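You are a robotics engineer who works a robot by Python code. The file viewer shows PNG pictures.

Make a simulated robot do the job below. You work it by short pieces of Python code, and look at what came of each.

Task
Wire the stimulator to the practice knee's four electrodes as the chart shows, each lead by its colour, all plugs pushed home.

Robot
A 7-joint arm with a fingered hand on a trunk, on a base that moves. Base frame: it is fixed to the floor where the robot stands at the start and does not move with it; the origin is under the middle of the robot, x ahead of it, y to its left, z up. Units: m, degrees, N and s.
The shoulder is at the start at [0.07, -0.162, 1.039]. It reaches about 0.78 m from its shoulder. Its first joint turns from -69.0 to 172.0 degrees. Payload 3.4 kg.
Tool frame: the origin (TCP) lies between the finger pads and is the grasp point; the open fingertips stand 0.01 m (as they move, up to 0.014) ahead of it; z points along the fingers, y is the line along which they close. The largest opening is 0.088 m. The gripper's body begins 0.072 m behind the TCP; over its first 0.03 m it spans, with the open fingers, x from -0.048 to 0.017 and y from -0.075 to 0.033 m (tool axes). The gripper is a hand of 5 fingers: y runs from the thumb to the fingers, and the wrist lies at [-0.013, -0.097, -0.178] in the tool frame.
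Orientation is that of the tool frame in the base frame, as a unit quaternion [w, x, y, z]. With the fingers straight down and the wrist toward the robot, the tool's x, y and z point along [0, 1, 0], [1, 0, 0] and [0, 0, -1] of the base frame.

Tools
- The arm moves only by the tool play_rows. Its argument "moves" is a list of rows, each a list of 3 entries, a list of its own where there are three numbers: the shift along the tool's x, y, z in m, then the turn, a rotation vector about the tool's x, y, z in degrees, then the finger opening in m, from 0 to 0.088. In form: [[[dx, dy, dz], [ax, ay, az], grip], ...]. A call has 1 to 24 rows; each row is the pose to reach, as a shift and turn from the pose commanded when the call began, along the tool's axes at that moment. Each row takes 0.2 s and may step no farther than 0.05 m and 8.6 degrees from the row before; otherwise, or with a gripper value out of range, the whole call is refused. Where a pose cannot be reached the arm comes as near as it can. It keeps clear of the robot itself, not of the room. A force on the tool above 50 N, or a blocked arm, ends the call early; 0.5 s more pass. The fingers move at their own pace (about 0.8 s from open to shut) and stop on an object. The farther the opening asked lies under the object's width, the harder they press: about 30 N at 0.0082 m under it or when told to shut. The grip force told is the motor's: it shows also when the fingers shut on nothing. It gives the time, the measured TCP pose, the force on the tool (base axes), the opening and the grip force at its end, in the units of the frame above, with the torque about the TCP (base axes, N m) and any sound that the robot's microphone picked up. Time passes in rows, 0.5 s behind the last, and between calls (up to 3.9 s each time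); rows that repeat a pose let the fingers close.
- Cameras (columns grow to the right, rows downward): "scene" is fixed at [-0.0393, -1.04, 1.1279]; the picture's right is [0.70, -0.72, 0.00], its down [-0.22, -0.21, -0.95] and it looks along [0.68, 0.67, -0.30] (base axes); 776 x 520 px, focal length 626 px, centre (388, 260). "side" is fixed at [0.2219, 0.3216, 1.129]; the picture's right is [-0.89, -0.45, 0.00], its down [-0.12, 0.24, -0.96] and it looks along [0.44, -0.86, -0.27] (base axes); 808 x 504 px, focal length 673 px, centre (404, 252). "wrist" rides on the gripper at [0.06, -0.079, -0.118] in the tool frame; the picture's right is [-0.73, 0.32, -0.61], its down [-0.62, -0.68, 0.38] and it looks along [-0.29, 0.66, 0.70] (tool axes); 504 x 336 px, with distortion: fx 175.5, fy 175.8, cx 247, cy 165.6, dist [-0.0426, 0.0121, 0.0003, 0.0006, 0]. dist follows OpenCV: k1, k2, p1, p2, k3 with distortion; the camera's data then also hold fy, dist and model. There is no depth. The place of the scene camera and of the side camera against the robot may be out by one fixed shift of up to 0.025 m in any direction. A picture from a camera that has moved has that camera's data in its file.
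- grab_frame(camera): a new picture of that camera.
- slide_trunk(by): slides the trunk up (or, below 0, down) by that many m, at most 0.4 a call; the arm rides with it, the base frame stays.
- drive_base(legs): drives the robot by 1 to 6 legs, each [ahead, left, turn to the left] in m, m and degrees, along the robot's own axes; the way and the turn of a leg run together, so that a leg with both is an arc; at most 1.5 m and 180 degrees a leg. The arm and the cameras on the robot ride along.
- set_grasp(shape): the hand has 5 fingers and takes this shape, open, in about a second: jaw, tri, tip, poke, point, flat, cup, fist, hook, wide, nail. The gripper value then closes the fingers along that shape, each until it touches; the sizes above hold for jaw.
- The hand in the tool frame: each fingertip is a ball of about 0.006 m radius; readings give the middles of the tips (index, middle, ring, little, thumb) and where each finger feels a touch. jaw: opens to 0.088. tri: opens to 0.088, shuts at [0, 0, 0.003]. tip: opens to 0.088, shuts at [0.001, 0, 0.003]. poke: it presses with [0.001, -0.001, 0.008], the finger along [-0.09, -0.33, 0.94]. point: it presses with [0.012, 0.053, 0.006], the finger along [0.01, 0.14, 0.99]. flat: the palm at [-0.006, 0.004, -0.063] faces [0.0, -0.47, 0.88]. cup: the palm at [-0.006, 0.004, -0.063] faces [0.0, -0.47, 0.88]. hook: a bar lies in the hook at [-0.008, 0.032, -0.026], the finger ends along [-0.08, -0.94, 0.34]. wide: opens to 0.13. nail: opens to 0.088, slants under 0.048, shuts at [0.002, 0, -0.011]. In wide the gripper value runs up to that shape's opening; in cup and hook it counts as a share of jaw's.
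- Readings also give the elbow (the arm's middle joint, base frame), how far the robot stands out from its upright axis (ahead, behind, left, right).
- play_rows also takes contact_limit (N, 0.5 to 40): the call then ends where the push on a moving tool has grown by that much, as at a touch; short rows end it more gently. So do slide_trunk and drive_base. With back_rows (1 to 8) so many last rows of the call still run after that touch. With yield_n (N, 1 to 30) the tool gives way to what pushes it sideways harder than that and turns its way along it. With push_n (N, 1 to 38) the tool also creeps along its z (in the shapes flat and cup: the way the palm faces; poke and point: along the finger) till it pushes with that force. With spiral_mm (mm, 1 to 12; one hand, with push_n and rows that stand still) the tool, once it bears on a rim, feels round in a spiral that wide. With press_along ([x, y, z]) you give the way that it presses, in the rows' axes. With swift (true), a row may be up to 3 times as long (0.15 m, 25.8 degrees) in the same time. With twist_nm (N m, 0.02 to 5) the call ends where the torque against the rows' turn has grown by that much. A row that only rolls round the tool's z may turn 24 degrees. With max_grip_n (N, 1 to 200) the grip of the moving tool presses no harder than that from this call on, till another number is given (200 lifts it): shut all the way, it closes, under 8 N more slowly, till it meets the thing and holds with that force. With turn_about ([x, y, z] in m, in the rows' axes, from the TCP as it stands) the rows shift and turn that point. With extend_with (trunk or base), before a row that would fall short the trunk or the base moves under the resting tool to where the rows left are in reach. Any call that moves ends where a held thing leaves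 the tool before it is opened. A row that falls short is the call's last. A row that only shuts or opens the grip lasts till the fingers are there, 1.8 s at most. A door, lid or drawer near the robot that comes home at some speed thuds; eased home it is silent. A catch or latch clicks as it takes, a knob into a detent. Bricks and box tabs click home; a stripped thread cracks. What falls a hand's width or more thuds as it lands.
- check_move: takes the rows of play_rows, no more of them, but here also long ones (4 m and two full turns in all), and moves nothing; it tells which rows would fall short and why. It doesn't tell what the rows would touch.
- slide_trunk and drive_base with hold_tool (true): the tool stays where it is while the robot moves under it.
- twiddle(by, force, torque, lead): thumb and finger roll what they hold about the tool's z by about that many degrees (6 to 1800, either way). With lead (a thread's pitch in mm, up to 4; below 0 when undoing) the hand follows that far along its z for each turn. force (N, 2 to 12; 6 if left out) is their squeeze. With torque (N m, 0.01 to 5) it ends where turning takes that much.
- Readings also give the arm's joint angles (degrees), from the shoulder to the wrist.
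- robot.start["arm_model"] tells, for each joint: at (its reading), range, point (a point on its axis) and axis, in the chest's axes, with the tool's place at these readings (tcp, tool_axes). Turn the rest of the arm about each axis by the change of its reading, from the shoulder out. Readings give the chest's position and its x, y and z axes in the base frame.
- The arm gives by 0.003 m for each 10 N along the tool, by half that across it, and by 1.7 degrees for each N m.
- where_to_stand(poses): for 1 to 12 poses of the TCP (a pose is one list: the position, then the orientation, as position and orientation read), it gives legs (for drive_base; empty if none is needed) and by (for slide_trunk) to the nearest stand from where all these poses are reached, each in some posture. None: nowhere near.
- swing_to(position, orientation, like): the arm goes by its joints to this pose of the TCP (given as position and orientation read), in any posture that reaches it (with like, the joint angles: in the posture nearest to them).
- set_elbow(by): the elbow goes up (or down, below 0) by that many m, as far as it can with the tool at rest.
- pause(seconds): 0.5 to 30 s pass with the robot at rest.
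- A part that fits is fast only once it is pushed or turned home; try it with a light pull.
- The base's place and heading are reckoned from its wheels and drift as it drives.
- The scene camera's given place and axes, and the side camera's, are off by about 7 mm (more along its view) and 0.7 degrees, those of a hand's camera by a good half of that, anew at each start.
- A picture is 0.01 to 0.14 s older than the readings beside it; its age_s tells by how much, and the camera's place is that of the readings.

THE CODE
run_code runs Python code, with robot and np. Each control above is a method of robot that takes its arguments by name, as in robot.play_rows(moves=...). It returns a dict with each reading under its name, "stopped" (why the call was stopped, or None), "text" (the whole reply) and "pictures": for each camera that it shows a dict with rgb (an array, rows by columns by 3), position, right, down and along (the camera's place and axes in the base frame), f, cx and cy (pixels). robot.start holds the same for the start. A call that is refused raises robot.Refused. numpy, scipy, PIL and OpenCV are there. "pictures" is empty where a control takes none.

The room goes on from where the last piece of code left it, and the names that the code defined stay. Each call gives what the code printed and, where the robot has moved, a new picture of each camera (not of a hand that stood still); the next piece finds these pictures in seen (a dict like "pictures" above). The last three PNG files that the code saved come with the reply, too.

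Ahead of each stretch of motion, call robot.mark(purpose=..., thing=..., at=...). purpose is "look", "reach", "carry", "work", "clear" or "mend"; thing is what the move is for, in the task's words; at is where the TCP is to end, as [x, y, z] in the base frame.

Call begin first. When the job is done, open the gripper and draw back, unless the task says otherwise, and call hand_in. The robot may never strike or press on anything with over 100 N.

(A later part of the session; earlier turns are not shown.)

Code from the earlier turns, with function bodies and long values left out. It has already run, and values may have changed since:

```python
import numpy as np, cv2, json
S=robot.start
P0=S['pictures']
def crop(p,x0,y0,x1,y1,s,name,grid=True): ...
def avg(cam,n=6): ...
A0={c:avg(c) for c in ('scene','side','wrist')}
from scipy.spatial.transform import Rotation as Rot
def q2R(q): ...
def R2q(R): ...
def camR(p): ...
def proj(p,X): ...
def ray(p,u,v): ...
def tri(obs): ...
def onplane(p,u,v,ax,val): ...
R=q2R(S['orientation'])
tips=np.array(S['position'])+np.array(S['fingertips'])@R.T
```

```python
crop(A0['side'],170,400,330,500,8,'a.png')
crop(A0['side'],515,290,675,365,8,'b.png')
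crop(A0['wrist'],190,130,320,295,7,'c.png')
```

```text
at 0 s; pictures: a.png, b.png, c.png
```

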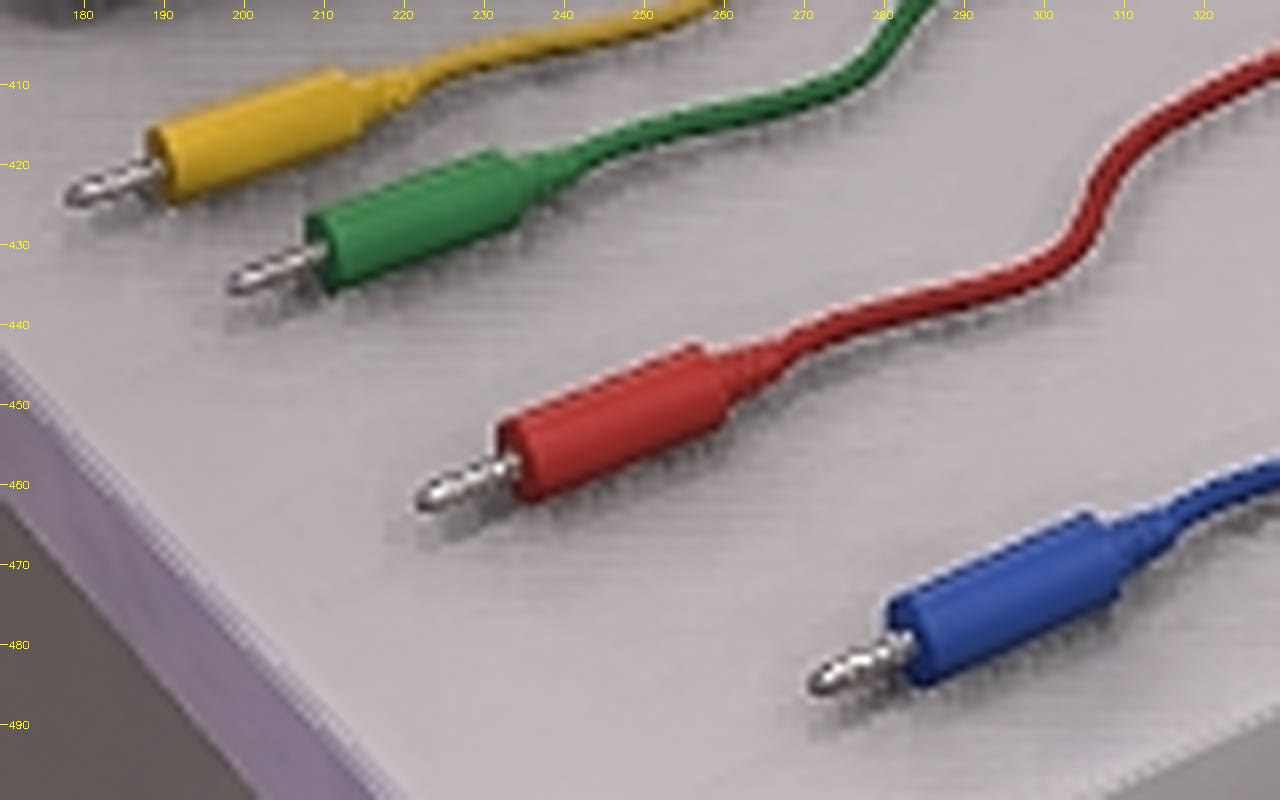

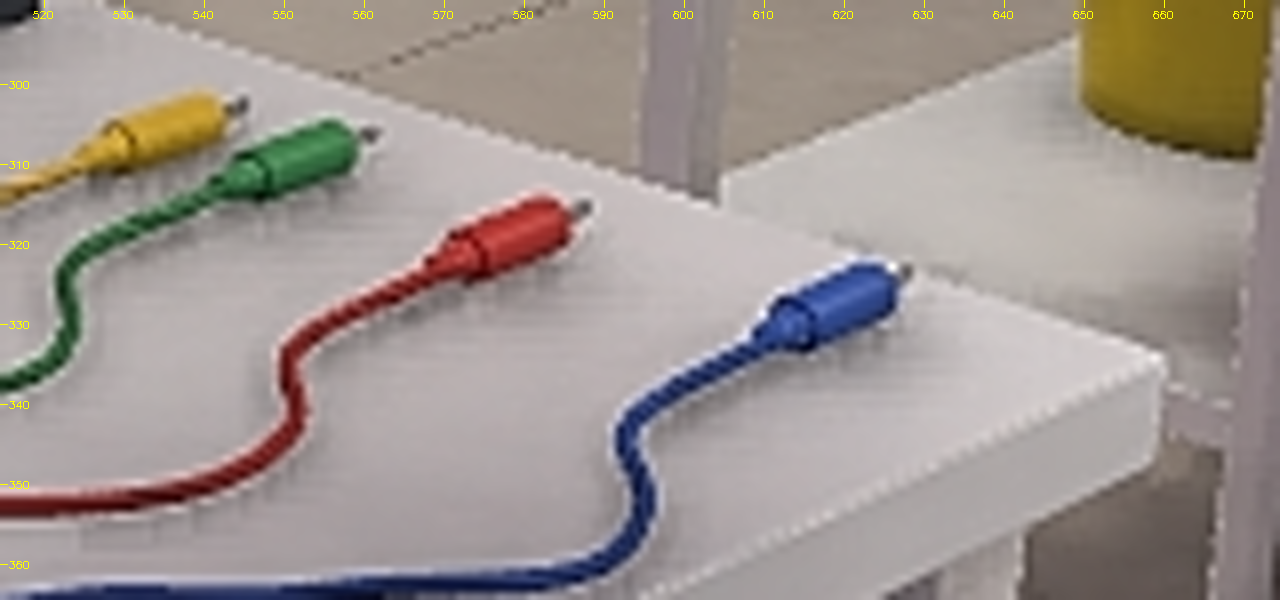

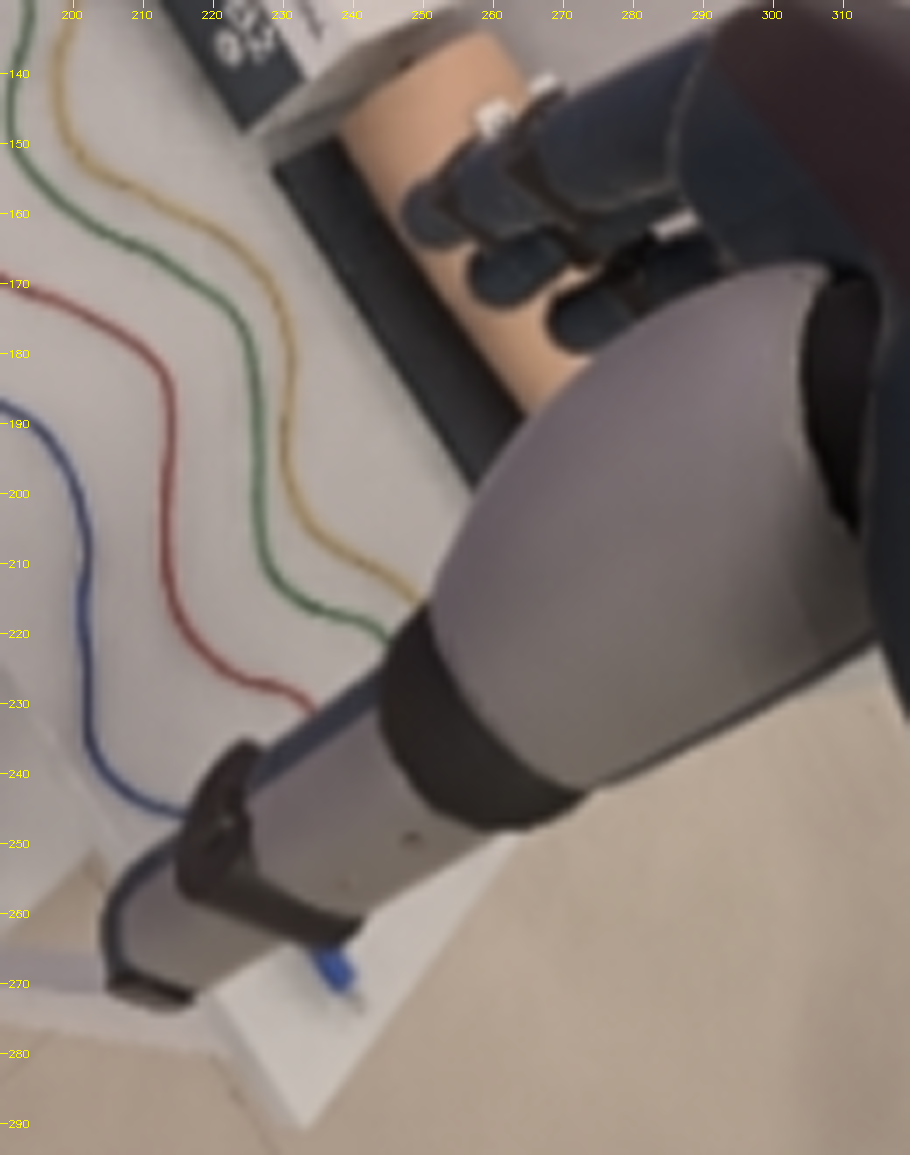

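```python
from scipy.optimize import least_squares
def cp(x0,y0,s,X,Y): return (x0+X/s-.5,y0+Y/s-.5)
OBS=[]  # name, pic(dict with cam, toolR), uv, sigma
def mk(p,cam,r=None):
    q=dict(p); q['cam']=cam
    if r is not None: q['tR']=q2R(r['orientation']); q['tp']=np.array(r['position'])
    return q
sc=mk(A0['scene'],'scene'); sd=mk(A0['side'],'side'); w0=mk(A0['wrist'],'wrist',S)
def add(p,d,s=0.5):
    for n,uv in d.items(): OBS.append((n,p,np.array(uv,float),s))
add(sc,dict(E1=(518,249.75),E2=(547.75,246),E3=(601.25,288.5),E4=(634.75,283.25),A1=(389.5,256.9),A2=(403.2,266.6),B1=(418.5,277.5),B2=(435.1,289.4)),0.3)
add(sd,dict(E1=(394.25,235.25),E2=(375.25,229.4),E3=(471.25,220),E4=(451.4,215),A1=(209.25,367),A2=(255.75,353),B1=(298.25,340.5),B2=(337.25,329)),0.3)
add(w0,dict(A1=(195.1,93.3),A2=(204.1,107.3),B1=(213.1,121.7),B2=(222.3,136.1)),0.3)
f=lambda X,Y:cp(440,20,5,X,Y)
add(sc,dict(rl=f(154,592),rr=f(389,644),bl=f(151,685),br=f(380,748),yl=f(146,777),yr=f(374,852),gl=f(141,867),gr=f(366,953),ctr=f(558,436),cmr=f(550,536),cml=f(58,461),cbr=f(509,1074),on1=f(757,169),off1=f(673,172),on2=f(1089,165),off2=f(980,167)))
f=lambda X,Y:cp(70,30,4,X,Y)
add(sd,dict(rl=f(317,590),rr=f(742,544),bl=f(328,693),br=f(747,637),yl=f(338,794),yr=f(753,729),gl=f(349,892),gr=f(759,819),ctr=f(927,336),cmr=f(930,415),cbr=f(947,838),on1=f(1059,128),off1=f(982,129),on2=f(1298,128),off2=f(1231,129)))
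f=lambda X,Y:cp(215,0,6,X,Y)
add(w0,dict(rl=f(251,303),rr=f(392,526),bl=f(215,351),br=f(350,565),yl=f(181,395),yr=f(312,602),gl=f(150,436),gr=f(276,636),ctr=f(572,562),cmr=f(529,598),cml=f(222,131),cbr=f(326,757),on1=f(778,574),off1=f(739,512),on2=f(906,777),off2=f(869,715)))
# right plugs: pin tip (t) and face centre (f); left plugs
f=lambda X,Y:cp(390,400,8,X,Y)
add(sc,dict(bRt=f(286,677),rRt=f(655,468),gRt=f(1032,385),yRt=f(1177,307)),0.6)
add(sc,dict(bRf=f(235,611),rRf=f(605,412),gRf=f(979,331),yRf=f(1121,258)),0.6)
add(sc,dict(bRc=f(186,550),rRc=f(552,358),gRc=f(923,281),yRc=f(1064,208)),0.6)
f=lambda X,Y:cp(515,290,8,X,Y)
add(sd,dict(bRt=f(906,270),rRt=f(584,207),gRt=f(372,133),yRt=f(241,104)),0.6)
add(sd,dict(bRc=f(836,305),rRc=f(514,237),gRc=f(300,160),yRc=f(169,131)),0.6)
f=lambda X,Y:cp(170,400,8,X,Y)
add(sd,dict(bLt=f(819,685),rLt=f(426,502),gLt=f(237,287),yLt=f(76,198)),0.5)
add(sd,dict(bLf=f(908,643),rLf=f(518,462),gLf=f(324,254),yLf=f(164,166)),0.6)
add(sd,dict(bLc=f(1004,600),rLc=f(614,423),gLc=f(418,221),yLc=f(257,136)),0.6)
f=lambda X,Y:cp(250,235,7,X,Y)
add(sc,dict(bLc=f(145,342),rLc=f(379,290),gLc=f(613,264),yLc=f(730,240)),0.6)
f=lambda X,Y:cp(90,60,5,X,Y)
add(w0,dict(bLc=f(191,213),rLc=f(286,174),gLc=f(379,169),yLc=f(420,155)),0.5)
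add(w0,dict(bRt=cp(190,130,7,360,1003),tc=cp(190,130,7,305,1130)),0.7)
add(sd,dict(tc=cp(515,290,8,1163,357)),0.7)
add(sc,dict(kb=cp(370,190,4,353,512),kb2=cp(370,190,4,953,965)),0.7)
add(sd,dict(kb2=cp(330,195,4,760,366)),0.7)
add(w0,dict(kb=cp(190,130,7,273,172)),0.7)
add(sc,dict(tl=(247,278)),1.0); add(w0,dict(tl=cp(90,60,5,74,129)),0.7)
KNOWN={}
for i,n in enumerate(['fi','fm','fr','fl','ft']): KNOWN[n+'0']=tips[i]
add(sc,dict(ft0=(153.6,67.7),fi0=(237.5,67.8),fm0=(246,69.3),fr0=(253.3,66.3),fl0=(258.2,50.3)),1.0)
add(sd,dict(ft0=(710.7,84.5),fi0=(609.5,83.7)),1.0)
add(w0,dict(fi0=(251.8,160.1),fm0=(261.6,168.4),fr0=(272.8,174.9),ft0=(212.3,261.3)),1.0)
CAL=np.zeros(21)
def cal(p,c=None):
    c=CAL if c is None else c
    q=dict(p); M=camR(p)
    if p['cam']=='wrist':
        q['position']=p['position']+p['tR']@c[15:18]; dr=c[18:21]
    else:
        o=0 if p['cam']=='scene' else 6
        q['position']=p['position']+M.T@c[o:o+3]+c[12:15]; dr=c[o+3:o+6]
    M=Rot.from_rotvec(dr).as_matrix().T@M
    q['right'],q['down'],q['along']=M
    return q
PRI=np.array([.005,.005,.01,.01,.01,.01]*2+[.014]*3+[.003]*3+[.006]*3)
PTS={}
EXTRA=[]
def bundle(verbose=True):
    global CAL,PTS
    from collections import Counter
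    cnt=Counter(n for n,_,_,_ in OBS)
    names=[n for n in cnt if cnt[n]>1 and n not in KNOWN]
    X0=[PTS[n] if n in PTS else tri([(cal(p),uv) for m,p,uv,s in OBS if m==n])[0] for n in names]
    pics={}
    for o in OBS:
        if o[0] in names or o[0] in KNOWN: pics.setdefault(id(o[1]),[]).append(o)
    def res(x,det=False):
        c=x[:21]; P=dict(zip(names,x[21:].reshape(-1,3))); P.update(KNOWN)
        r=[c/PRI]; D=[]
        for L in pics.values():
            e=proj(cal(L[0][1],c),[P[o[0]] for o in L])-np.array([o[2] for o in L])
            r.append((e/np.array([o[3] for o in L])[:,None]).ravel())
            if det: D+=[(o[0],o[1]['cam'],ee) for o,ee in zip(L,e)]
        for fn in EXTRA: r.append(np.atleast_1d(fn(P)))
        return D if det else np.concatenate(r)
    s=least_squares(res,np.r_[CAL,np.ravel(X0)],loss='soft_l1',f_scale=2,x_scale=0.01)
    CAL=s.x[:21]; PTS=dict(zip(names,s.x[21:].reshape(-1,3)))
    cov=np.linalg.inv(s.jac.T@s.jac); sg=np.sqrt(np.diag(cov))
    if verbose:
        print('cost',s.cost,len(s.fun)-len(s.x)); print(CAL.reshape(-1,3))
        for n,c,e in res(s.x,True):
            if np.linalg.norm(e)>1.0: print(n,c,e)
    return dict(zip(names,sg[21:].reshape(-1,3)))
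EXTRA.append(lambda P:(np.array([P[n][2] for n in('A1','A2','B1','B2')])-np.mean([P[n][2] for n in('A1','A2','B1','B2')]))/0.0003)
PL=[c+s+'c' for c in 'brgy' for s in 'LR']
EXTRA.append(lambda P:(np.array([P[n][2] for n in PL])-np.mean([P[n][2] for n in PL]))/0.0004)
sg=bundle()
for n in PTS: print(n,PTS[n],sg[n])
```

```text
cost 17.480290354808734 122
[[ 0.0006  0.0061  0.0036]
 [ 0.0003  0.0082 -0.0052]
 [-0.0009 -0.0075 -0.0045]
 [-0.0042  0.0041 -0.0001]
 [ 0.0082 -0.0085  0.0065]
 [-0.0005  0.0026 -0.0021]
 [ 0.0045  0.001  -0.0016]]
ft0 scene [-1.421   0.1345]
ft0 wrist [ 0.6332 -0.9653]
E1 [ 0.7056 -0.5957  0.8779] [0.0026 0.0018 0.002 ]
E2 [ 0.7512 -0.616   0.8781] [0.0028 0.002  0.0021]
E3 [ 0.6372 -0.7526  0.878 ] [0.0025 0.0021 0.002 ]
E4 [ 0.6829 -0.7727  0.8781] [0.0027 0.0023 0.0021]
A1 [ 0.7931 -0.2626  0.7747] [0.0032 0.0023 0.0024]
A2 [ 0.7675 -0.3216  0.7748] [0.003  0.0021 0.0024]
B1 [ 0.742  -0.3807  0.7748] [0.0028 0.0019 0.0024]
B2 [ 0.7162 -0.4395  0.7748] [0.0027 0.0018 0.0024]
rl [ 0.939  -0.331   0.9927] [0.004  0.0026 0.0019]
rr [ 0.8758 -0.4754  0.9927] [0.0035 0.0022 0.0019]
bl [ 0.9393 -0.3314  0.9575] [0.004  0.0026 0.002 ]
br [ 0.8756 -0.4749  0.9579] [0.0035 0.0022 0.002 ]
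yl [ 0.9392 -0.3312  0.9223] [0.004  0.0026 0.0021]
yr [ 0.8757 -0.4753  0.9226] [0.0036 0.0022 0.0021]
gl [ 0.9388 -0.3312  0.8873] [0.0041 0.0026 0.0022]
gr [ 0.8753 -0.4752  0.8876] [0.0036 0.0023 0.0022]
ctr [ 0.8422 -0.5509  1.0652] [0.0033 0.0021 0.0017]
cmr [ 0.8423 -0.5511  1.0353] [0.0033 0.0021 0.0018]
cml [ 0.97   -0.2582  1.035 ] [0.0054 0.0034 0.002 ]
cbr [ 0.8432 -0.5521  0.8659] [0.0034 0.0022 0.0023]
on1 [ 0.8222 -0.6168  1.1415] [0.0032 0.0022 0.0017]
off1 [ 0.8364 -0.5837  1.1412] [0.0032 0.0022 0.0017]
on2 [ 0.7742 -0.7274  1.1414] [0.003  0.0023 0.0017]
off2 [ 0.7882 -0.6944  1.1413] [0.003  0.0023 0.0017]
bRt [ 0.3594 -0.7262  0.7454] [0.0017 0.0019 0.0024]
rRt [ 0.4234 -0.7327  0.7454] [0.0019 0.002  0.0025]
gRt [ 0.4728 -0.7567  0.7451] [0.0021 0.0021 0.0025]
yRt [ 0.5019 -0.7608  0.7452] [0.0022 0.0021 0.0026]
bRc [ 0.3687 -0.7018  0.7456] [0.0016 0.0019 0.0024]
rRc [ 0.4326 -0.709   0.7457] [0.0018 0.0019 0.0024]
gRc [ 0.4822 -0.7335  0.7456] [0.0021 0.002  0.0024]
yRc [ 0.511  -0.7373  0.7456] [0.0022 0.002  0.0024]
bLc [ 0.5903 -0.1589  0.7456] [0.0024 0.0024 0.0024]
rLc [ 0.6595 -0.1681  0.7456] [0.0027 0.0024 0.0024]
gLc [ 0.7176 -0.1962  0.7456] [0.003  0.0025 0.0024]
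yLc [ 0.7544 -0.2037  0.7456] [0.0032 0.0025 0.0024]
tc [ 0.3106 -0.7246  0.7373] [0.0019 0.0039 0.0032]
kb [ 0.6949 -0.5034  0.7502] [0.004  0.0028 0.0032]
kb2 [ 0.5622 -0.8117  0.7495] [0.0026 0.0024 0.0027]
tl [ 0.591  -0.0832  0.7371] [0.0038 0.0041 0.0037]
at 0 s; pictures: none, as the robot has not moved
```

```python
uu=PTS['A1']-PTS['B2']; uu[2]=0; uu/=np.linalg.norm(uu); nn=np.array([uu[1],-uu[0],0]); UP=np.array([0,0,1.]); DN=-UP
TB=np.array([nn,uu,UP])
print('heading',np.degrees(np.arctan2(nn[1],nn[0])))
for n in PTS: print(n,TB@PTS[n])
zc=PTS['bLc'][2]
for c in 'brgy':
    for s_,cam in(('L',sd),('R',sc)):
        g={k:onplane(cal(cam),*[o[2] for o in OBS if o[0]==c+s_+k and o[1] is cam][0],2,zc) for k in 'tfc'}
        d=g['t']-g['c']; print(c,s_,'c',TB@g['c'],'tip-c',TB@d,'face-c',TB@(g['f']-g['c']),'ang',np.degrees(np.arctan2(d@uu,d@nn)))
AM=S['arm_model']; Q0=np.array(AM['at']); RNG=np.array(AM['range']); JP=np.array(AM['point']); JA=np.array(AM['axis']); JA/=np.linalg.norm(JA,axis=1)[:,None]
T0p=np.array(AM['tcp']); T0R=np.array(AM['tool_axes']).T
def rv(v): return cv2.Rodrigues(np.array(v,float))[0]
def lg(R): return Rot.from_matrix(R).as_rotvec()
def fk(q,full=False):
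    R=np.eye(3);t=np.zeros(3);ps=[];ax=[]
    for i in range(7):
        ps.append(R@JP[i]+t);ax.append(R@JA[i])
        Ri=rv(JA[i]*np.radians(q[i]-Q0[i])); t=R@(JP[i]-Ri@JP[i])+t; R=R@Ri
    return (R@T0p+t,R@T0R,np.array(ps),np.array(ax))
def ik(p,R,q,it=60,center=0.05):
    q=np.array(q,float); mid=RNG.mean(1); half=(RNG[:,1]-RNG[:,0])/2
    for k in range(it):
        P,Rm,ps,ax=fk(q); e=np.r_[p-P,0.3*lg(R@Rm.T)]
        J=np.vstack([np.cross(ax,P-ps).T,0.3*ax.T])
        Ji=J.T@np.linalg.inv(J@J.T+1e-4*np.eye(6))
        z=-center*((q-mid)/half)**7*3 if k<it-8 else np.zeros(7)
        dq=Ji@e+(np.eye(7)-Ji@J)@z
        m=np.abs(dq).max()
        if m>0.3: dq*=0.3/m
        q=np.clip(q+np.degrees(dq),RNG[:,0],RNG[:,1])
    P,Rm,ps,ax=fk(q); err=np.linalg.norm(np.r_[p-P,0.3*lg(R@Rm.T)])
    return q,err,np.minimum(q-RNG[:,0],RNG[:,1]-q).min(),ps
print(fk(Q0)[:2])
print(np.linalg.norm(np.diff(JP,axis=0),axis=1), T0R.T@(JP[5]-T0p),T0R.T@(JP[6]-T0p),T0R.T@JA[6])
for n,(X,Y) in dict(boxtopFR=(325,250),boxtopFL=(50,93)).items():
    p=cal(sc); uv=cp(370,190,4,X,Y); d=ray(p,*uv); t=(PTS['A1']@nn-p['position']@nn)/(d@nn); print(n,TB@(p['position']+t*d))
for n,uv in dict(ladderpost=(75,300),ladderpostb=(100,440)).items(): print(n,TB@ray(cal(sd),*uv),TB@cal(sd)['position'])
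```

```text
heading -23.485538164608663
E1 [ 0.8845 -0.2652  0.8779]
E2 [ 0.9345 -0.2656  0.8781]
E3 [ 0.8843 -0.4364  0.878 ]
E4 [ 0.9342 -0.4366  0.8781]
A1 [0.8321 0.0752 0.7747]
A2 [0.8321 0.0109 0.7748]
B1 [ 0.8323 -0.0535  0.7748]
B2 [ 0.8321 -0.1176  0.7748]
rl [0.9931 0.0707 0.9927]
rr [ 0.9927 -0.087   0.9927]
bl [0.9936 0.0704 0.9575]
br [ 0.9923 -0.0866  0.9579]
yl [0.9934 0.0706 0.9223]
yr [ 0.9926 -0.0869  0.9226]
gl [0.9931 0.0704 0.8873]
gr [ 0.9922 -0.087   0.8876]
ctr [ 0.992  -0.1696  1.0652]
cmr [ 0.9922 -0.1698  1.0353]
cml [0.9926 0.1498 1.035 ]
cbr [ 0.9934 -0.1704  0.8659]
on1 [ 0.9999 -0.238   1.1415]
off1 [ 0.9997 -0.2021  1.1412]
on2 [ 0.9999 -0.3586  1.1414]
off2 [ 0.9996 -0.3227  1.1413]
bRt [ 0.619  -0.5228  0.7454]
rRt [ 0.6803 -0.5032  0.7454]
gRt [ 0.7352 -0.5056  0.7451]
yRt [ 0.7635 -0.4977  0.7452]
bRc [ 0.6178 -0.4967  0.7456]
rRc [ 0.6793 -0.4779  0.7457]
gRc [ 0.7345 -0.4805  0.7456]
yRc [ 0.7625 -0.4725  0.7456]
bLc [0.6047 0.0895 0.7456]
rLc [0.6719 0.1087 0.7456]
gLc [0.7363 0.1061 0.7456]
yLc [0.7731 0.1138 0.7456]
tc [ 0.5736 -0.5408  0.7373]
kb [ 0.8379 -0.1847  0.7502]
kb2 [ 0.8391 -0.5205  0.7495]
tl [0.5752 0.1592 0.7371]
b L c [0.6046 0.0896 0.7456] tip-c [-0.0008  0.0264  0.    ] face-c [-0.0002  0.0138  0.    ] ang 91.71837605444358
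b R c [ 0.6179 -0.4966  0.7456] tip-c [ 0.0008 -0.0266  0.    ] face-c [ 0.0005 -0.0131  0.    ] ang -88.25339063821066
r L c [0.6717 0.1087 0.7456] tip-c [-0.0011  0.0271  0.    ] face-c [-0.0003  0.0139  0.    ] ang 92.34865505826271
r R c [ 0.6795 -0.4775  0.7456] tip-c [ 0.0005 -0.026   0.    ] face-c [ 0.0006 -0.0131  0.    ] ang -88.79554175581339
g L c [0.7357 0.1062 0.7456] tip-c [-0.0003  0.0268  0.    ] face-c [0.0002 0.0139 0.    ] ang 90.6375319451971
g R c [ 0.7346 -0.4805  0.7456] tip-c [ 0.0001 -0.0258  0.    ] face-c [ 0.0005 -0.0128  0.    ] ang -89.79956688898778
y L c [0.7726 0.1139 0.7456] tip-c [-0.0001  0.027   0.    ] face-c [0.0005 0.0138 0.    ] ang 90.17471174393035
y R c [ 0.7625 -0.4725  0.7456] tip-c [ 0.0003 -0.0259  0.    ] face-c [ 0.0002 -0.0133  0.    ] ang -89.28471338379387
(array([ 0.319 , -0.441 ,  0.0847]), array([[-0.0008,  1.    , -0.0009],
       [ 1.    ,  0.0008, -0.0034],
       [-0.0034, -0.0009, -1.    ]]))
[0.0666 0.0927 0.2181 0.0883 0.1775 0.055 ] [-0.0126 -0.097  -0.1778] [-0.0126 -0.0638 -0.1339] [0.     0.6018 0.7986]
boxtopFR [ 0.8321 -0.1653  0.8519]
boxtopFL [0.8321 0.1146 0.8518]
ladderpost [ 0.9293 -0.2039 -0.3079] [0.0851 0.3811 1.144 ]
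ladderpostb [ 0.8556 -0.1941 -0.4799] [0.0851 0.3811 1.144 ]
at 0 s; pictures: none, as the robot has not moved
```

```python
for n,uv in dict(leg1=(53,470),leg2=(147,450),cab=(177,409)).items(): X=onplane(cal(sc),*uv,2,0); print(n,X,TB@X)
for n,uv in dict(leg=(35,166),tleg=(109,176),post=(112,72),post2=(125,75)).items(): X=onplane(cal(w0),*uv,2,0); print(n,X,TB@X)
# ladder post edges: vertical planes from two cameras
def vline(p,uv):
    d=TB@ray(cal(p),*uv); o=TB@cal(p)['position']; return o[:2],d[:2]/np.linalg.norm(d[:2])
for p,uv in((sc,(390,100)),(sc,(444,100)),(sc,(400,100)),(sd,(80,130)),(sd,(45,130)),(sd,(30,60)),(w0,(183,82)),(w0,(213,65)),(w0,(225,2)),(w0,(255,2))):
    o,d=vline(p,uv); print(p['cam'],uv,[ (n_,round(o[1]+d[1]/d[0]*(n_-o[0]),3)) for n_ in(0.8,0.85,0.9,1.0)])
crop(A0['wrist'],0,0,504,336,2,'a.png',False)
```

```text
leg1 [0.4129 0.7081 0.    ] [0.0965 0.814  0.    ]
leg2 [0.6473 0.6092 0.    ] [0.3509 0.8167 0.    ]
cab [0.8276 0.7618 0.    ] [0.4555 1.0285 0.    ]
leg [0.4552 0.1429 0.    ] [0.3605 0.3124 0.    ]
tleg [ 0.6097 -0.121   0.    ] [0.6074 0.132  0.    ]
post [1.2393 0.4268 0.    ] [0.9665 0.8853 0.    ]
post2 [1.2996 0.3694 0.    ] [1.0448 0.8567 0.    ]
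scene (390, 100) [(0.8, np.float64(0.003)), (0.85, np.float64(0.122)), (0.9, np.float64(0.241)), (1.0, np.float64(0.48))]
scene (444, 100) [(0.8, np.float64(-0.188)), (0.85, np.float64(-0.092)), (0.9, np.float64(0.004)), (1.0, np.float64(0.196))]
scene (400, 100) [(0.8, np.float64(-0.038)), (0.85, np.float64(0.076)), (0.9, np.float64(0.19)), (1.0, np.float64(0.419))]
side (80, 130) [(0.8, np.float64(0.198)), (0.85, np.float64(0.186)), (0.9, np.float64(0.173)), (1.0, np.float64(0.147))]
side (45, 130) [(0.8, np.float64(0.229)), (0.85, np.float64(0.219)), (0.9, np.float64(0.208)), (1.0, np.float64(0.187))]
side (30, 60) [(0.8, np.float64(0.234)), (0.85, np.float64(0.223)), (0.9, np.float64(0.213)), (1.0, np.float64(0.192))]
wrist (183, 82) [(0.8, np.float64(0.117)), (0.85, np.float64(0.162)), (0.9, np.float64(0.206)), (1.0, np.float64(0.295))]
wrist (213, 65) [(0.8, np.float64(0.049)), (0.85, np.float64(0.085)), (0.9, np.float64(0.121)), (1.0, np.float64(0.194))]
wrist (225, 2) [(0.8, np.float64(0.114)), (0.85, np.float64(0.158)), (0.9, np.float64(0.202)), (1.0, np.float64(0.29))]
wrist (255, 2) [(0.8, np.float64(0.042)), (0.85, np.float64(0.078)), (0.9, np.float64(0.114)), (1.0, np.float64(0.185))]
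at 0 s; pictures: a.png
```

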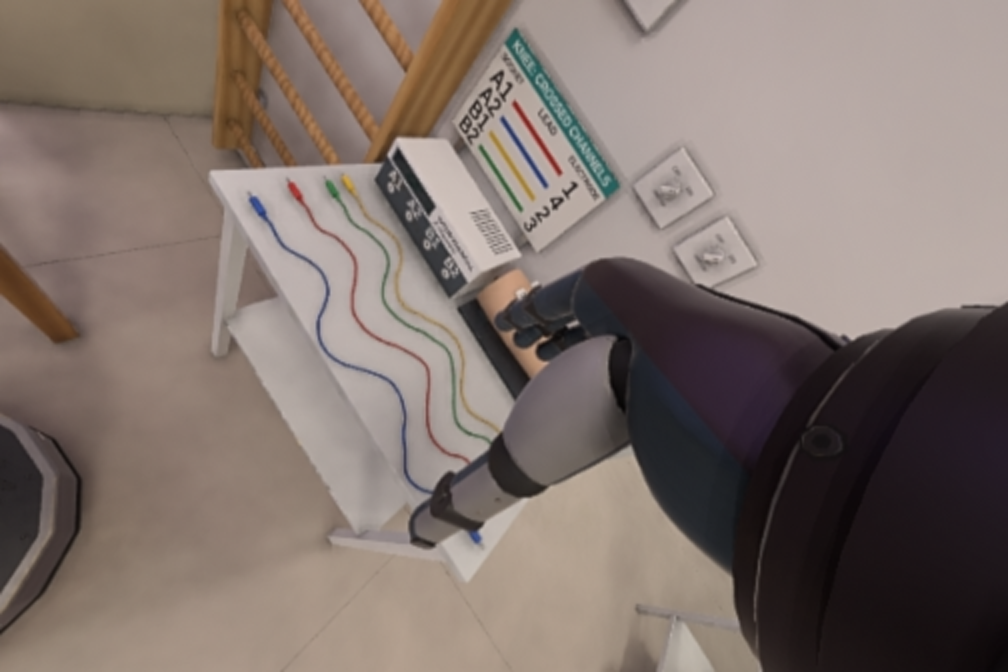

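```python
def W(v): return TB.T@np.array(v,float)   # table -> base
def T(v): return TB@np.array(v,float)
def Rx(ax,deg): return rv(np.array(ax,float)*np.radians(deg))
RN=np.array([uu,nn,DN]).T   # natural
def RpickL(a): return Rx(nn,a)@RN
def Rsock(a,roll): return Rx(nn,roll)@Rx(UP,-90)@RpickL(a)
def RpickR(a): return Rx(nn,-a)@RN
def Relec(a,yaw): return Rx(UP,yaw)@Rx(nn,90)@RpickR(a)
print(TB@RpickL(22),TB@Rsock(22,30),TB@RpickR(45),TB@Relec(45,0),sep='\n')
rng=np.random.default_rng(0)
def tochest(p,R,b):  # b=(n,u,heading rel. base deg,z)
    c=W([b[0],b[1],b[3]]); Rb=Rx(UP,b[2]); return Rb.T@(p-c),Rb.T@R
def allik(p,R,b,N=14):
    pc,Rc=tochest(p,R,b); out=[]
    for k in range(N):
        q,e,m,ps=ik(pc,Rc,rng.uniform(RNG[:,0],RNG[:,1]),it=50)
        if e<1e-3: out.append((m,q,ps))
    return sorted(out,key=lambda o:-o[0])
import time; t=time.time()
b=(0.27,-0.05,-15,1.1)
keys=dict(bL=(PTS['bLc'],RpickL(22)),yL=(PTS['yLc'],RpickL(22)),A1=(PTS['A1']-0.015*nn,Rsock(22,35)),B2=(PTS['B2']-0.015*nn,Rsock(22,35)),
 bR=(PTS['bRc'],RpickR(45)),yR=(PTS['yRc'],RpickR(45)),E2=(PTS['E2']+0.015*UP,Relec(45,-30)),E4=(PTS['E4']+0.015*UP,Relec(45,-30)))
for k,(p,R) in keys.items():
    print(k)
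    for m,q,ps in allik(p,R,b)[:6]: print('   ',round(m),np.round(q),np.round(ps[3],2))
print(time.time()-t)
```

```text
[[-0.      1.      0.    ]
 [ 0.9272 -0.      0.3746]
 [ 0.3746  0.     -0.9272]]
[[ 0.9272  0.      0.3746]
 [-0.1873 -0.866   0.4636]
 [ 0.3244 -0.5    -0.803 ]]
[[-0.      1.      0.    ]
 [ 0.7071 -0.     -0.7071]
 [-0.7071  0.     -0.7071]]
[[ 0.      1.      0.    ]
 [ 0.7071 -0.      0.7071]
 [ 0.7071 -0.     -0.7071]]
bL
    3 [ -11.  -10.  -37.  124.  157.   78. -138.] [ 0.03 -0.09 -0.3 ]
yL
    20 [  69.   16. -101.   93.   25.  -61.  115.] [ 0.35 -0.22 -0.12]
    13 [  85.    9. -124.   93. -151.   52.  -44.] [ 0.38 -0.19 -0.04]
    11 [  76.   14. -111.   93. -153.   58.  -57.] [ 0.36 -0.21 -0.08]
    8 [ 22.  -5. -33.  93.  -3. -73.  51.] [ 0.21 -0.12 -0.27]
A1
    16 [  89.    6. -118.   79. -105.   65.   12.] [ 0.38 -0.17 -0.02]
    15 [  88.    7. -116.   79. -107.   66.   12.] [ 0.38 -0.17 -0.02]
B2
    16 [  86.   42. -113.  102. -118.   65.    2.] [ 0.32 -0.35 -0.03]
    13 [  82.   43. -107.  102. -120.   68.    0.] [ 0.31 -0.35 -0.04]
bR
    21 [-28.  19.  35. 123.  -2. -60. -19.] [-0.04 -0.27 -0.26]
    21 [-27.  17.  36. 123.  -1. -60. -22.] [-0.04 -0.27 -0.27]
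    10 [  42.   92. -101.  123.   -9.  -71.   77.] [ 0.08 -0.47 -0.01]
yR
    15 [ -1.  29.  14. 102. -10. -66. -11.] [ 0.09 -0.32 -0.27]
    15 [ -2.  32.  12. 102.  -9. -66.  -7.] [ 0.09 -0.33 -0.26]
    14 [ -3.  36.   8. 102.  -8. -67.  -2.] [ 0.09 -0.35 -0.25]
    13 [ -4.  40.   5. 102.  -7. -68.   3.] [ 0.08 -0.36 -0.24]
    13 [ 26.  73. -59. 102.   5. -68.  49.] [ 0.13 -0.45 -0.09]
    13 [ 20.  72. -51. 102.   5. -68.  46.] [ 0.13 -0.45 -0.1 ]
E2
    42 [ 51.  61. -51.  88.  52. -39.  84.] [ 0.21 -0.42 -0.09]
    38 [ 45.  59. -42.  88.  51. -43.  79.] [ 0.21 -0.41 -0.11]
    36 [  92.   65. -111.   88.   48.  -22.  111.] [ 0.23 -0.43 -0.  ]
    19 [  32.   38.   -4.   88. -138.   62. -123.] [ 0.22 -0.35 -0.19]
    15 [ 99.  -8. 122.  88. -39. -66. -52.] [ 0.38 -0.14  0.03]
    14 [ 32.  32.   3.  88.  38. -67.  51.] [ 0.23 -0.33 -0.21]
E4
    45 [ 52.  67. -48.  57. 102. -36.  26.] [ 0.19 -0.43 -0.07]
    41 [ 72.  70. -83.  57. 123. -28.  19.] [ 0.2  -0.44 -0.04]
    40 [ 46.  63. -34.  57.  93. -41.  27.] [ 0.2  -0.43 -0.09]
    37 [ 43.  61. -27.  57.  88. -44.  27.] [ 0.2  -0.42 -0.1 ]
    30 [ 39.  56. -12.  57.  78. -51.  26.] [ 0.2  -0.41 -0.12]
    26 [ 39.  52.  -3.  57.  71. -55.  24.] [ 0.21 -0.4  -0.13]
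8.248707294464111
at 0 s; pictures: none, as the robot has not moved
```

```python
Sh=JP[1].copy(); Wr0=JP[5].copy(); WT=T0R.T@(Wr0-T0p)
q4g=np.linspace(RNG[3,0],RNG[3,1],600)
w4=np.array([rv(JA[3]*np.radians(a-Q0[3]))@(Wr0-JP[3])+JP[3]-Sh for a in q4g]); d4=np.linalg.norm(w4,axis=1)
i0=d4.argmax(); print('max reach',d4.max(),q4g[i0],d4[-1])
def rots(ax,ang):
    K=np.array([[0,-ax[2],ax[1]],[ax[2],0,-ax[0]],[-ax[1],ax[0],0]])
    return np.eye(3)+np.sin(ang)[:,None,None]*K+(1-np.cos(ang))[:,None,None]*(K@K)
def ang1(ax,a,b):
    a=a-(a@ax)[...,None]*ax; b=b-(b@ax)[...,None]*ax
    return np.arctan2(np.cross(a,b)@ax,(a*b).sum(-1))
def dec3(Rm,a1,a2,a3):
    v=Rm@a3; c=a1@a2; cr=np.cross(a1,a2)
    al=(c*(a2@a3)-v@a1)/(c*c-1); be=(c*(v@a1)-a2@a3)/(c*c-1)
    g=np.sqrt(np.maximum(0,(1-al**2-be**2-2*al*be*c)/(cr@cr))); out=[]
    for s in(1,-1):
        z=al[:,None]*a1+be[:,None]*a2+s*g[:,None]*cr
        t2=ang1(a2,np.broadcast_to(a3,z.shape),z); t1=ang1(a1,z,v)
        Rr=np.swapaxes(rots(a1,t1)@rots(a2,t2),1,2)@Rm
        t3=ang1(a3,np.broadcast_to(a2,z.shape),Rr@a2)
        out.append(np.degrees(np.stack([t1,t2,t3],1)))
    return out
MID=RNG.mean(1); SW=np.radians(np.arange(0,360,5.))
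def aik(p,R):
    w=p+R@WT-Sh; d=np.linalg.norm(w)
    if d>d4[i0] or d<d4[-1]: return None
    q4=np.interp(-d,-d4[i0:],q4g[i0:]); R4=rv(JA[3]*np.radians(q4-Q0[3]))
    w0_=R4@(Wr0-JP[3])+JP[3]-Sh; a=w0_/np.linalg.norm(w0_); bb=w/d
    def fr(a,e): 
        e=e-(e@a)*a; e/=np.linalg.norm(e); return np.array([a,e,np.cross(a,e)]).T
    Rs=rots(bb,SW)@(fr(bb,np.array([-0.3,0,-1.]))@fr(a,JP[3]-Sh).T)
    el=Rs@(JP[3]-Sh)+Sh
    Rw=np.swapaxes(Rs@R4,1,2)@(R@T0R.T)
    out=[]
    for s in dec3(Rs,*JA[:3]):
        for t in dec3(Rw,*JA[4:]):
            q=np.concatenate([s,np.zeros((len(SW),1)),t],1)+Q0; q[:,3]=q4
            out.append((q-MID+180)%360-180+MID)
    q=np.concatenate(out); return q,np.minimum(q-RNG[:,0],RNG[:,1]-q).min(1),np.tile(el,(4,1))
def best(p,R,b,br):
    r=aik(*tochest(p,R,b))
    if r is None: return -99,None,None
    q,m,el=r; m=np.minimum(m,q[:,3]-20)
    m=np.where((np.sign(q[:,5])==br)&(el[:,1]<-0.17),m,-90); i=m.argmax(); return m[i],q[i],el[i]
m,q,el=best(*keys['E2'],b,-1); print(m,q,fk(q)[0],tochest(*keys['E2'],b)[0])
import itertools
t=time.time()
resL=[];resR=[]
for nb,ub,ps,z in itertools.product((0.15,0.21,0.27),(-0.4,-0.3,-0.2,-0.1,0.0),(-50,-25,0,25),(1.04,1.12,1.2,1.28)):
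    b=(nb,ub,ps,z)
    for br in(1,-1):
        mL=min(best(PTS[k],RpickL(22),b,br)[0] for k in('bLc','yLc'))
        if mL>0: mL=min(mL,min(max(best(PTS[k]-0.013*nn,Rsock(22,r),b,br)[0] for r in(20,45)) for k in('A1','B2')))
        mR=min(best(PTS[k],RpickR(45),b,br)[0] for k in('bRc','yRc'))
        if mR>0: mR=min(mR,min(max(best(PTS[k]+0.015*UP,Relec(45,y),b,br)[0] for y in(-45,0)) for k in('E2','E4')))
        resL.append((round(mL),br,b)); resR.append((round(mR),br,b))
print(time.time()-t)
for r in sorted(resL,reverse=True)[:15]: print('L',r)
for r in sorted(resR,reverse=True)[:15]: print('R',r)
```

```text
max reach 0.5729038195070202 11.482470784641068 0.23479930333623977
53.71324350946411 [ 79.408   65.6314 -93.2868  88.0372  51.2693 -26.9405 101.3303] [ 0.6253 -0.3113 -0.207 ] [ 0.6254 -0.3113 -0.2069]
15.059744358062744
L (31, -1, (0.27, 0.0, 25, 1.28))
L (30, -1, (0.15, 0.0, 25, 1.28))
L (29, -1, (0.27, -0.1, 25, 1.28))
L (26, -1, (0.15, 0.0, 25, 1.2))
L (23, -1, (0.21, 0.0, 0, 1.28))
L (22, -1, (0.21, 0.0, 25, 1.28))
L (21, -1, (0.15, 0.0, 0, 1.2))
L (21, -1, (0.15, -0.1, 25, 1.2))
L (20, -1, (0.27, -0.2, 25, 1.28))
L (18, -1, (0.27, 0.0, 0, 1.28))
L (18, -1, (0.27, 0.0, 0, 1.2))
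L (18, -1, (0.21, 0.0, 25, 1.2))
L (17, -1, (0.27, 0.0, 25, 1.2))
L (17, -1, (0.27, -0.1, 25, 1.2))
L (17, -1, (0.21, -0.1, 25, 1.28))
R (35, -1, (0.21, -0.1, 0, 1.2))
R (34, -1, (0.27, -0.1, 0, 1.28))
R (31, -1, (0.27, -0.1, -25, 1.2))
R (31, -1, (0.27, -0.2, 0, 1.28))
R (31, -1, (0.21, -0.2, 0, 1.28))
R (30, -1, (0.27, 0.0, 0, 1.12))
R (29, -1, (0.27, 0.0, 0, 1.2))
R (29, -1, (0.27, -0.2, -25, 1.28))
R (28, -1, (0.27, -0.1, 0, 1.2))
R (28, -1, (0.21, -0.2, 25, 1.28))
R (28, -1, (0.15, -0.2, 25, 1.2))
R (27, -1, (0.27, 0.0, -25, 1.12))
R (26, -1, (0.15, -0.2, 0, 1.2))
R (25, -1, (0.27, 0.0, 25, 1.12))
R (25, -1, (0.27, -0.2, 0, 1.2))
at 0 s; pictures: none, as the robot has not moved
```

```python
def score(b,show=False):
    ms=[]
    L=[('bL',PTS['bLc'],[RpickL(22)]),('yL',PTS['yLc'],[RpickL(22)]),('bR',PTS['bRc'],[RpickR(42)]),('yR',PTS['yRc'],[RpickR(42)])]
    L+=[(k,PTS[k]-0.013*nn,[Rsock(22,r) for r in(15,30,45)]) for k in('A1','A2','B2')]
    L+=[(k,PTS[k]+0.015*UP,[Relec(42,y) for y in(-60,-40,-20,0)]) for k in('E2','E3','E4')]
    for k,p,Rs in L:
        rr=[best(p,R,b,-1) for R in Rs]; ms.append(max(r[0] for r in rr))
        if show:
            for i,r in enumerate(rr): print(k,i,round(r[0]),None if r[1] is None else (np.round(r[1]),np.round(r[2],2)))
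        elif ms[-1]<5: break
    return min(ms)
res=sorted([(round(score(b),1),b) for b in itertools.product((0.22,0.25,0.28),(-0.15,-0.1,-0.05,0.0),(-10,0,10,20,30),(1.18,1.22,1.26,1.3))],reverse=True)
for r in res[:15]: print(r)
score(res[0][1],True)
```

```text
(np.float64(27.3), (0.28, 0.0, 20, 1.26))
(np.float64(27.3), (0.28, -0.05, 20, 1.3))
(np.float64(26.4), (0.25, -0.05, 30, 1.26))
(np.float64(25.3), (0.28, -0.05, 30, 1.3))
(np.float64(24.9), (0.28, -0.1, 20, 1.3))
(np.float64(24.8), (0.25, -0.05, 30, 1.22))
(np.float64(24.6), (0.28, -0.05, 20, 1.26))
(np.float64(24.3), (0.25, -0.1, 30, 1.3))
(np.float64(24.2), (0.28, -0.15, 20, 1.3))
(np.float64(23.7), (0.28, -0.05, 10, 1.3))
(np.float64(23.3), (0.25, -0.15, 30, 1.3))
(np.float64(23.1), (0.28, -0.1, 10, 1.3))
(np.float64(23.1), (0.25, -0.05, 20, 1.26))
(np.float64(23.0), (0.28, -0.05, 30, 1.26))
(np.float64(23.0), (0.28, -0.1, 10, 1.26))
bL 0 32 (array([-31.,  16., -16., 112., -30., -48.,  89.]), array([-0.06, -0.24, -0.27]))
yL 0 37 (array([ -8.,  16.,  -0.,  92.,  -2., -44.,  60.]), array([ 0.06, -0.24, -0.3 ]))
bR 0 30 (array([  -7.,    7.,  116.,   71.,   45.,  -38., -111.]), array([ 0.02, -0.22, -0.3 ]))
yR 0 38 (array([-13.,  19.,  79.,  58.,  14., -21., -53.]), array([ 0.01, -0.29, -0.28]))
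A1 0 16 (array([  72.,   38., -131.,   81.,   63.,  -64., -152.]), array([ 0.31, -0.33, -0.09]))
A1 1 23 (array([  65.,   50., -119.,   89.,   49.,  -56., -149.]), array([ 0.26, -0.38, -0.1 ]))
A1 2 31 (array([  61.,   57., -116.,   92.,   37.,  -41., -141.]), array([ 0.23, -0.41, -0.1 ]))
A2 0 15 (array([  71.,   48., -132.,   89.,   55.,  -63., -151.]), array([ 0.27, -0.38, -0.09]))
A2 1 22 (array([  67.,   59., -125.,   94.,   43.,  -51., -147.]), array([ 0.23, -0.41, -0.09]))
A2 2 28 (array([  53.,   67., -110.,   95.,   32.,  -37., -144.]), array([ 0.18, -0.43, -0.09]))
B2 0 17 (array([  63.,   68., -126.,   95.,   41.,  -57., -155.]), array([ 0.18, -0.44, -0.08]))
B2 1 22 (array([ 59.,  -1., 123.,  96., -35., -52.,  23.]), array([ 0.33, -0.18, -0.17]))
B2 2 30 (array([  50.,   80., -117.,   92.,   20.,  -20., -138.]), array([ 0.12, -0.46, -0.06]))
E2 0 43 (array([-23.,  31.,  46.,  87.,  11., -38.,  94.]), array([-0.01, -0.34, -0.24]))
E2 1 45 (array([-21.,  32.,  55.,  77.,  56., -35.,  37.]), array([-0.  , -0.34, -0.24]))
E2 2 36 (array([  21.,   86., -101.,   56.,  -97.,  -44.,  -82.]), array([ 0.08, -0.47, -0.05]))
E2 3 -99 None
E3 0 43 (array([-23.,  32.,  77.,  63.,  56., -36.,  29.]), array([-0.02, -0.35, -0.23]))
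E3 1 14 (array([-17.,  46.,  91.,  34.,  74., -55., -17.]), array([ 0.01, -0.4 , -0.19]))
E3 2 -99 None
E3 3 -99 None
E4 0 27 (array([-10.,  41.,  80.,  47.,  52., -37.,  18.]), array([ 0.04, -0.38, -0.21]))
E4 1 -99 None
E4 2 -99 None
E4 3 -99 None
at 0 s; pictures: none, as the robot has not moved
```

```python
def best(p,R,b,br=-1,q7min=-100):
    r=aik(*tochest(p,R,b))
    if r is None: return -99,None,None
    q,m,el=r; m=np.minimum(m,q[:,3]-20)
    m=np.where((np.sign(q[:,5])==br)&(el[:,1]<-0.19)&(q[:,6]>q7min)&(q[:,2]<100)&(np.abs(q[:,4])<120),m,-90); i=m.argmax(); return m[i],q[i],el[i]
res=sorted([(round(score(b),1),b) for b in itertools.product((0.16,0.22,0.28),(-0.15,-0.1,-0.05,0.0),(-20,-10,0,10,20,30),(1.06,1.12,1.18,1.24,1.3))],reverse=True)
for r in res[:15]: print(r)
score(res[0][1],True)
```

```text
(np.float64(20.6), (0.22, -0.1, 20, 1.3))
(np.float64(19.9), (0.22, -0.1, 10, 1.3))
(np.float64(19.5), (0.22, -0.15, 20, 1.3))
(np.float64(19.2), (0.22, -0.1, 30, 1.3))
(np.float64(19.0), (0.22, -0.15, 30, 1.3))
(np.float64(17.6), (0.16, -0.15, 30, 1.24))
(np.float64(17.5), (0.28, -0.05, 0, 1.3))
(np.float64(17.1), (0.28, 0.0, 0, 1.3))
(np.float64(16.8), (0.28, 0.0, -10, 1.3))
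(np.float64(16.3), (0.28, 0.0, 10, 1.3))
(np.float64(15.4), (0.28, -0.05, 10, 1.3))
(np.float64(15.2), (0.28, -0.1, 10, 1.3))
(np.float64(14.7), (0.28, -0.05, 20, 1.3))
(np.float64(14.5), (0.28, -0.05, 30, 1.3))
(np.float64(14.3), (0.22, -0.05, 0, 1.24))
bL 0 33 (array([ -8.,  11., -23.,  88., -28., -48.,  92.]), array([ 0.06, -0.21, -0.31]))
yL 0 35 (array([ 42.,  31., -91.,  55.,   2., -35., 136.]), array([ 0.26, -0.29, -0.21]))
bR 0 32 (array([-34.,   9.,  46.,  74., -33., -24.,  27.]), array([-0.08, -0.23, -0.26]))
yR 0 31 (array([ -5.,  19.,  59.,  51., -32., -20.,   1.]), array([ 0.06, -0.29, -0.28]))
A1 0 -99 None
A1 1 14 (array([ 32.,   6.,   5.,  43., -17., -67., 144.]), array([ 0.26, -0.19, -0.24]))
A1 2 21 (array([ 25.,  18., -14.,  53.,  14., -60., 151.]), array([ 0.22, -0.25, -0.26]))
A2 0 7 (array([ 30.,   5.,  11.,  44., -32., -74., 140.]), array([ 0.25, -0.19, -0.25]))
A2 1 11 (array([ 23.,   4.,  20.,  58., -20., -70., 131.]), array([ 0.22, -0.19, -0.27]))
A2 2 21 (array([ 16.,  27., -15.,  64.,  22., -60., 151.]), array([ 0.18, -0.3 , -0.26]))
B2 0 11 (array([ 18.,   3.,  36.,  66., -36., -70., 116.]), array([ 0.19, -0.19, -0.28]))
B2 1 15 (array([  8.,  42., -21.,  71.,  25., -66., 156.]), array([ 0.13, -0.36, -0.23]))
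B2 2 27 (array([  0.,  41.,  -8.,  71.,  36., -53., 145.]), array([ 0.1 , -0.36, -0.24]))
E2 0 45 (array([  3.,  24.,  40.,  73.,  -7., -36.,  89.]), array([ 0.1 , -0.3 , -0.27]))
E2 1 46 (array([  4.,  26.,  50.,  66.,  37., -34.,  34.]), array([ 0.11, -0.32, -0.26]))
E2 2 26 (array([  8.,  36.,  52.,  46.,  68., -46.,  -7.]), array([ 0.12, -0.36, -0.23]))
E2 3 -99 None
E3 0 44 (array([ -6.,  28.,  68.,  64.,  34., -32.,  40.]), array([ 0.06, -0.33, -0.26]))
E3 1 24 (array([ -5.,  38.,  72.,  44.,  69., -43.,  -6.]), array([ 0.06, -0.37, -0.23]))
E3 2 -99 None
E3 3 -99 None
E4 0 25 (array([  2.,  38.,  61.,  45.,  37., -25.,  36.]), array([ 0.09, -0.37, -0.23]))
E4 1 -99 None
E4 2 -99 None
E4 3 -99 None
at 0 s; pictures: none, as the robot has not moved
```

```python
robot.mark(purpose='reach',thing='yellow lead, stimulator-end plug',at=[float(v) for v in PTS['yLc']])
r=robot.set_grasp(shape='tip'); print(r['text'])
A1_={c:avg(c,3) for c in ('scene','side','wrist')}
crop(A1_['scene'],130,0,290,90,7,'a.png')
crop(A1_['side'],590,0,740,105,7,'b.png')
crop(A1_['wrist'],180,110,400,300,5,'c.png')
```

```text
clock: 0.9
position: [0.3176, -0.445, 1.1225]
orientation: [-0.001, 0.707, 0.708, 0.0]
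wrist_force: [-0.1, 0.4, -0.4]
wrist_torque: [0.01, 0.0, -0.02]
grip_width: 0.0881
finger_force: 0.0
shape: tip
fingertips: [[-0.0002, 0.0492, 0.0022], [-0.0079, -0.0033, -0.0353], [-0.0212, -0.005, -0.0416], [-0.0313, -0.0074, -0.0463], [0.0001, -0.0506, 0.002]]
joint angles: [25.2, 146.9, -31.6, 97.1, -24.7, 56.5, 153.8]
elbow: [-0.0159, -0.3454, 1.2797]
trunk travel left (down, up): [-0.525, 0.415]
robot x, y, heading: [-0.0005, 0.0013, 0.1]
stands out: [0.374, 0.261, 0.261, 0.507]
chest position: [-0.0016, -0.0008, 1.0387]
chest axes: [[1.0, 0.0, 0.0005], [0.0, 1.0, 0.0022], [-0.0005, -0.0022, 1.0]]
at 1 s; pictures: scene, wrist, side, a.png, b.png, c.png
```

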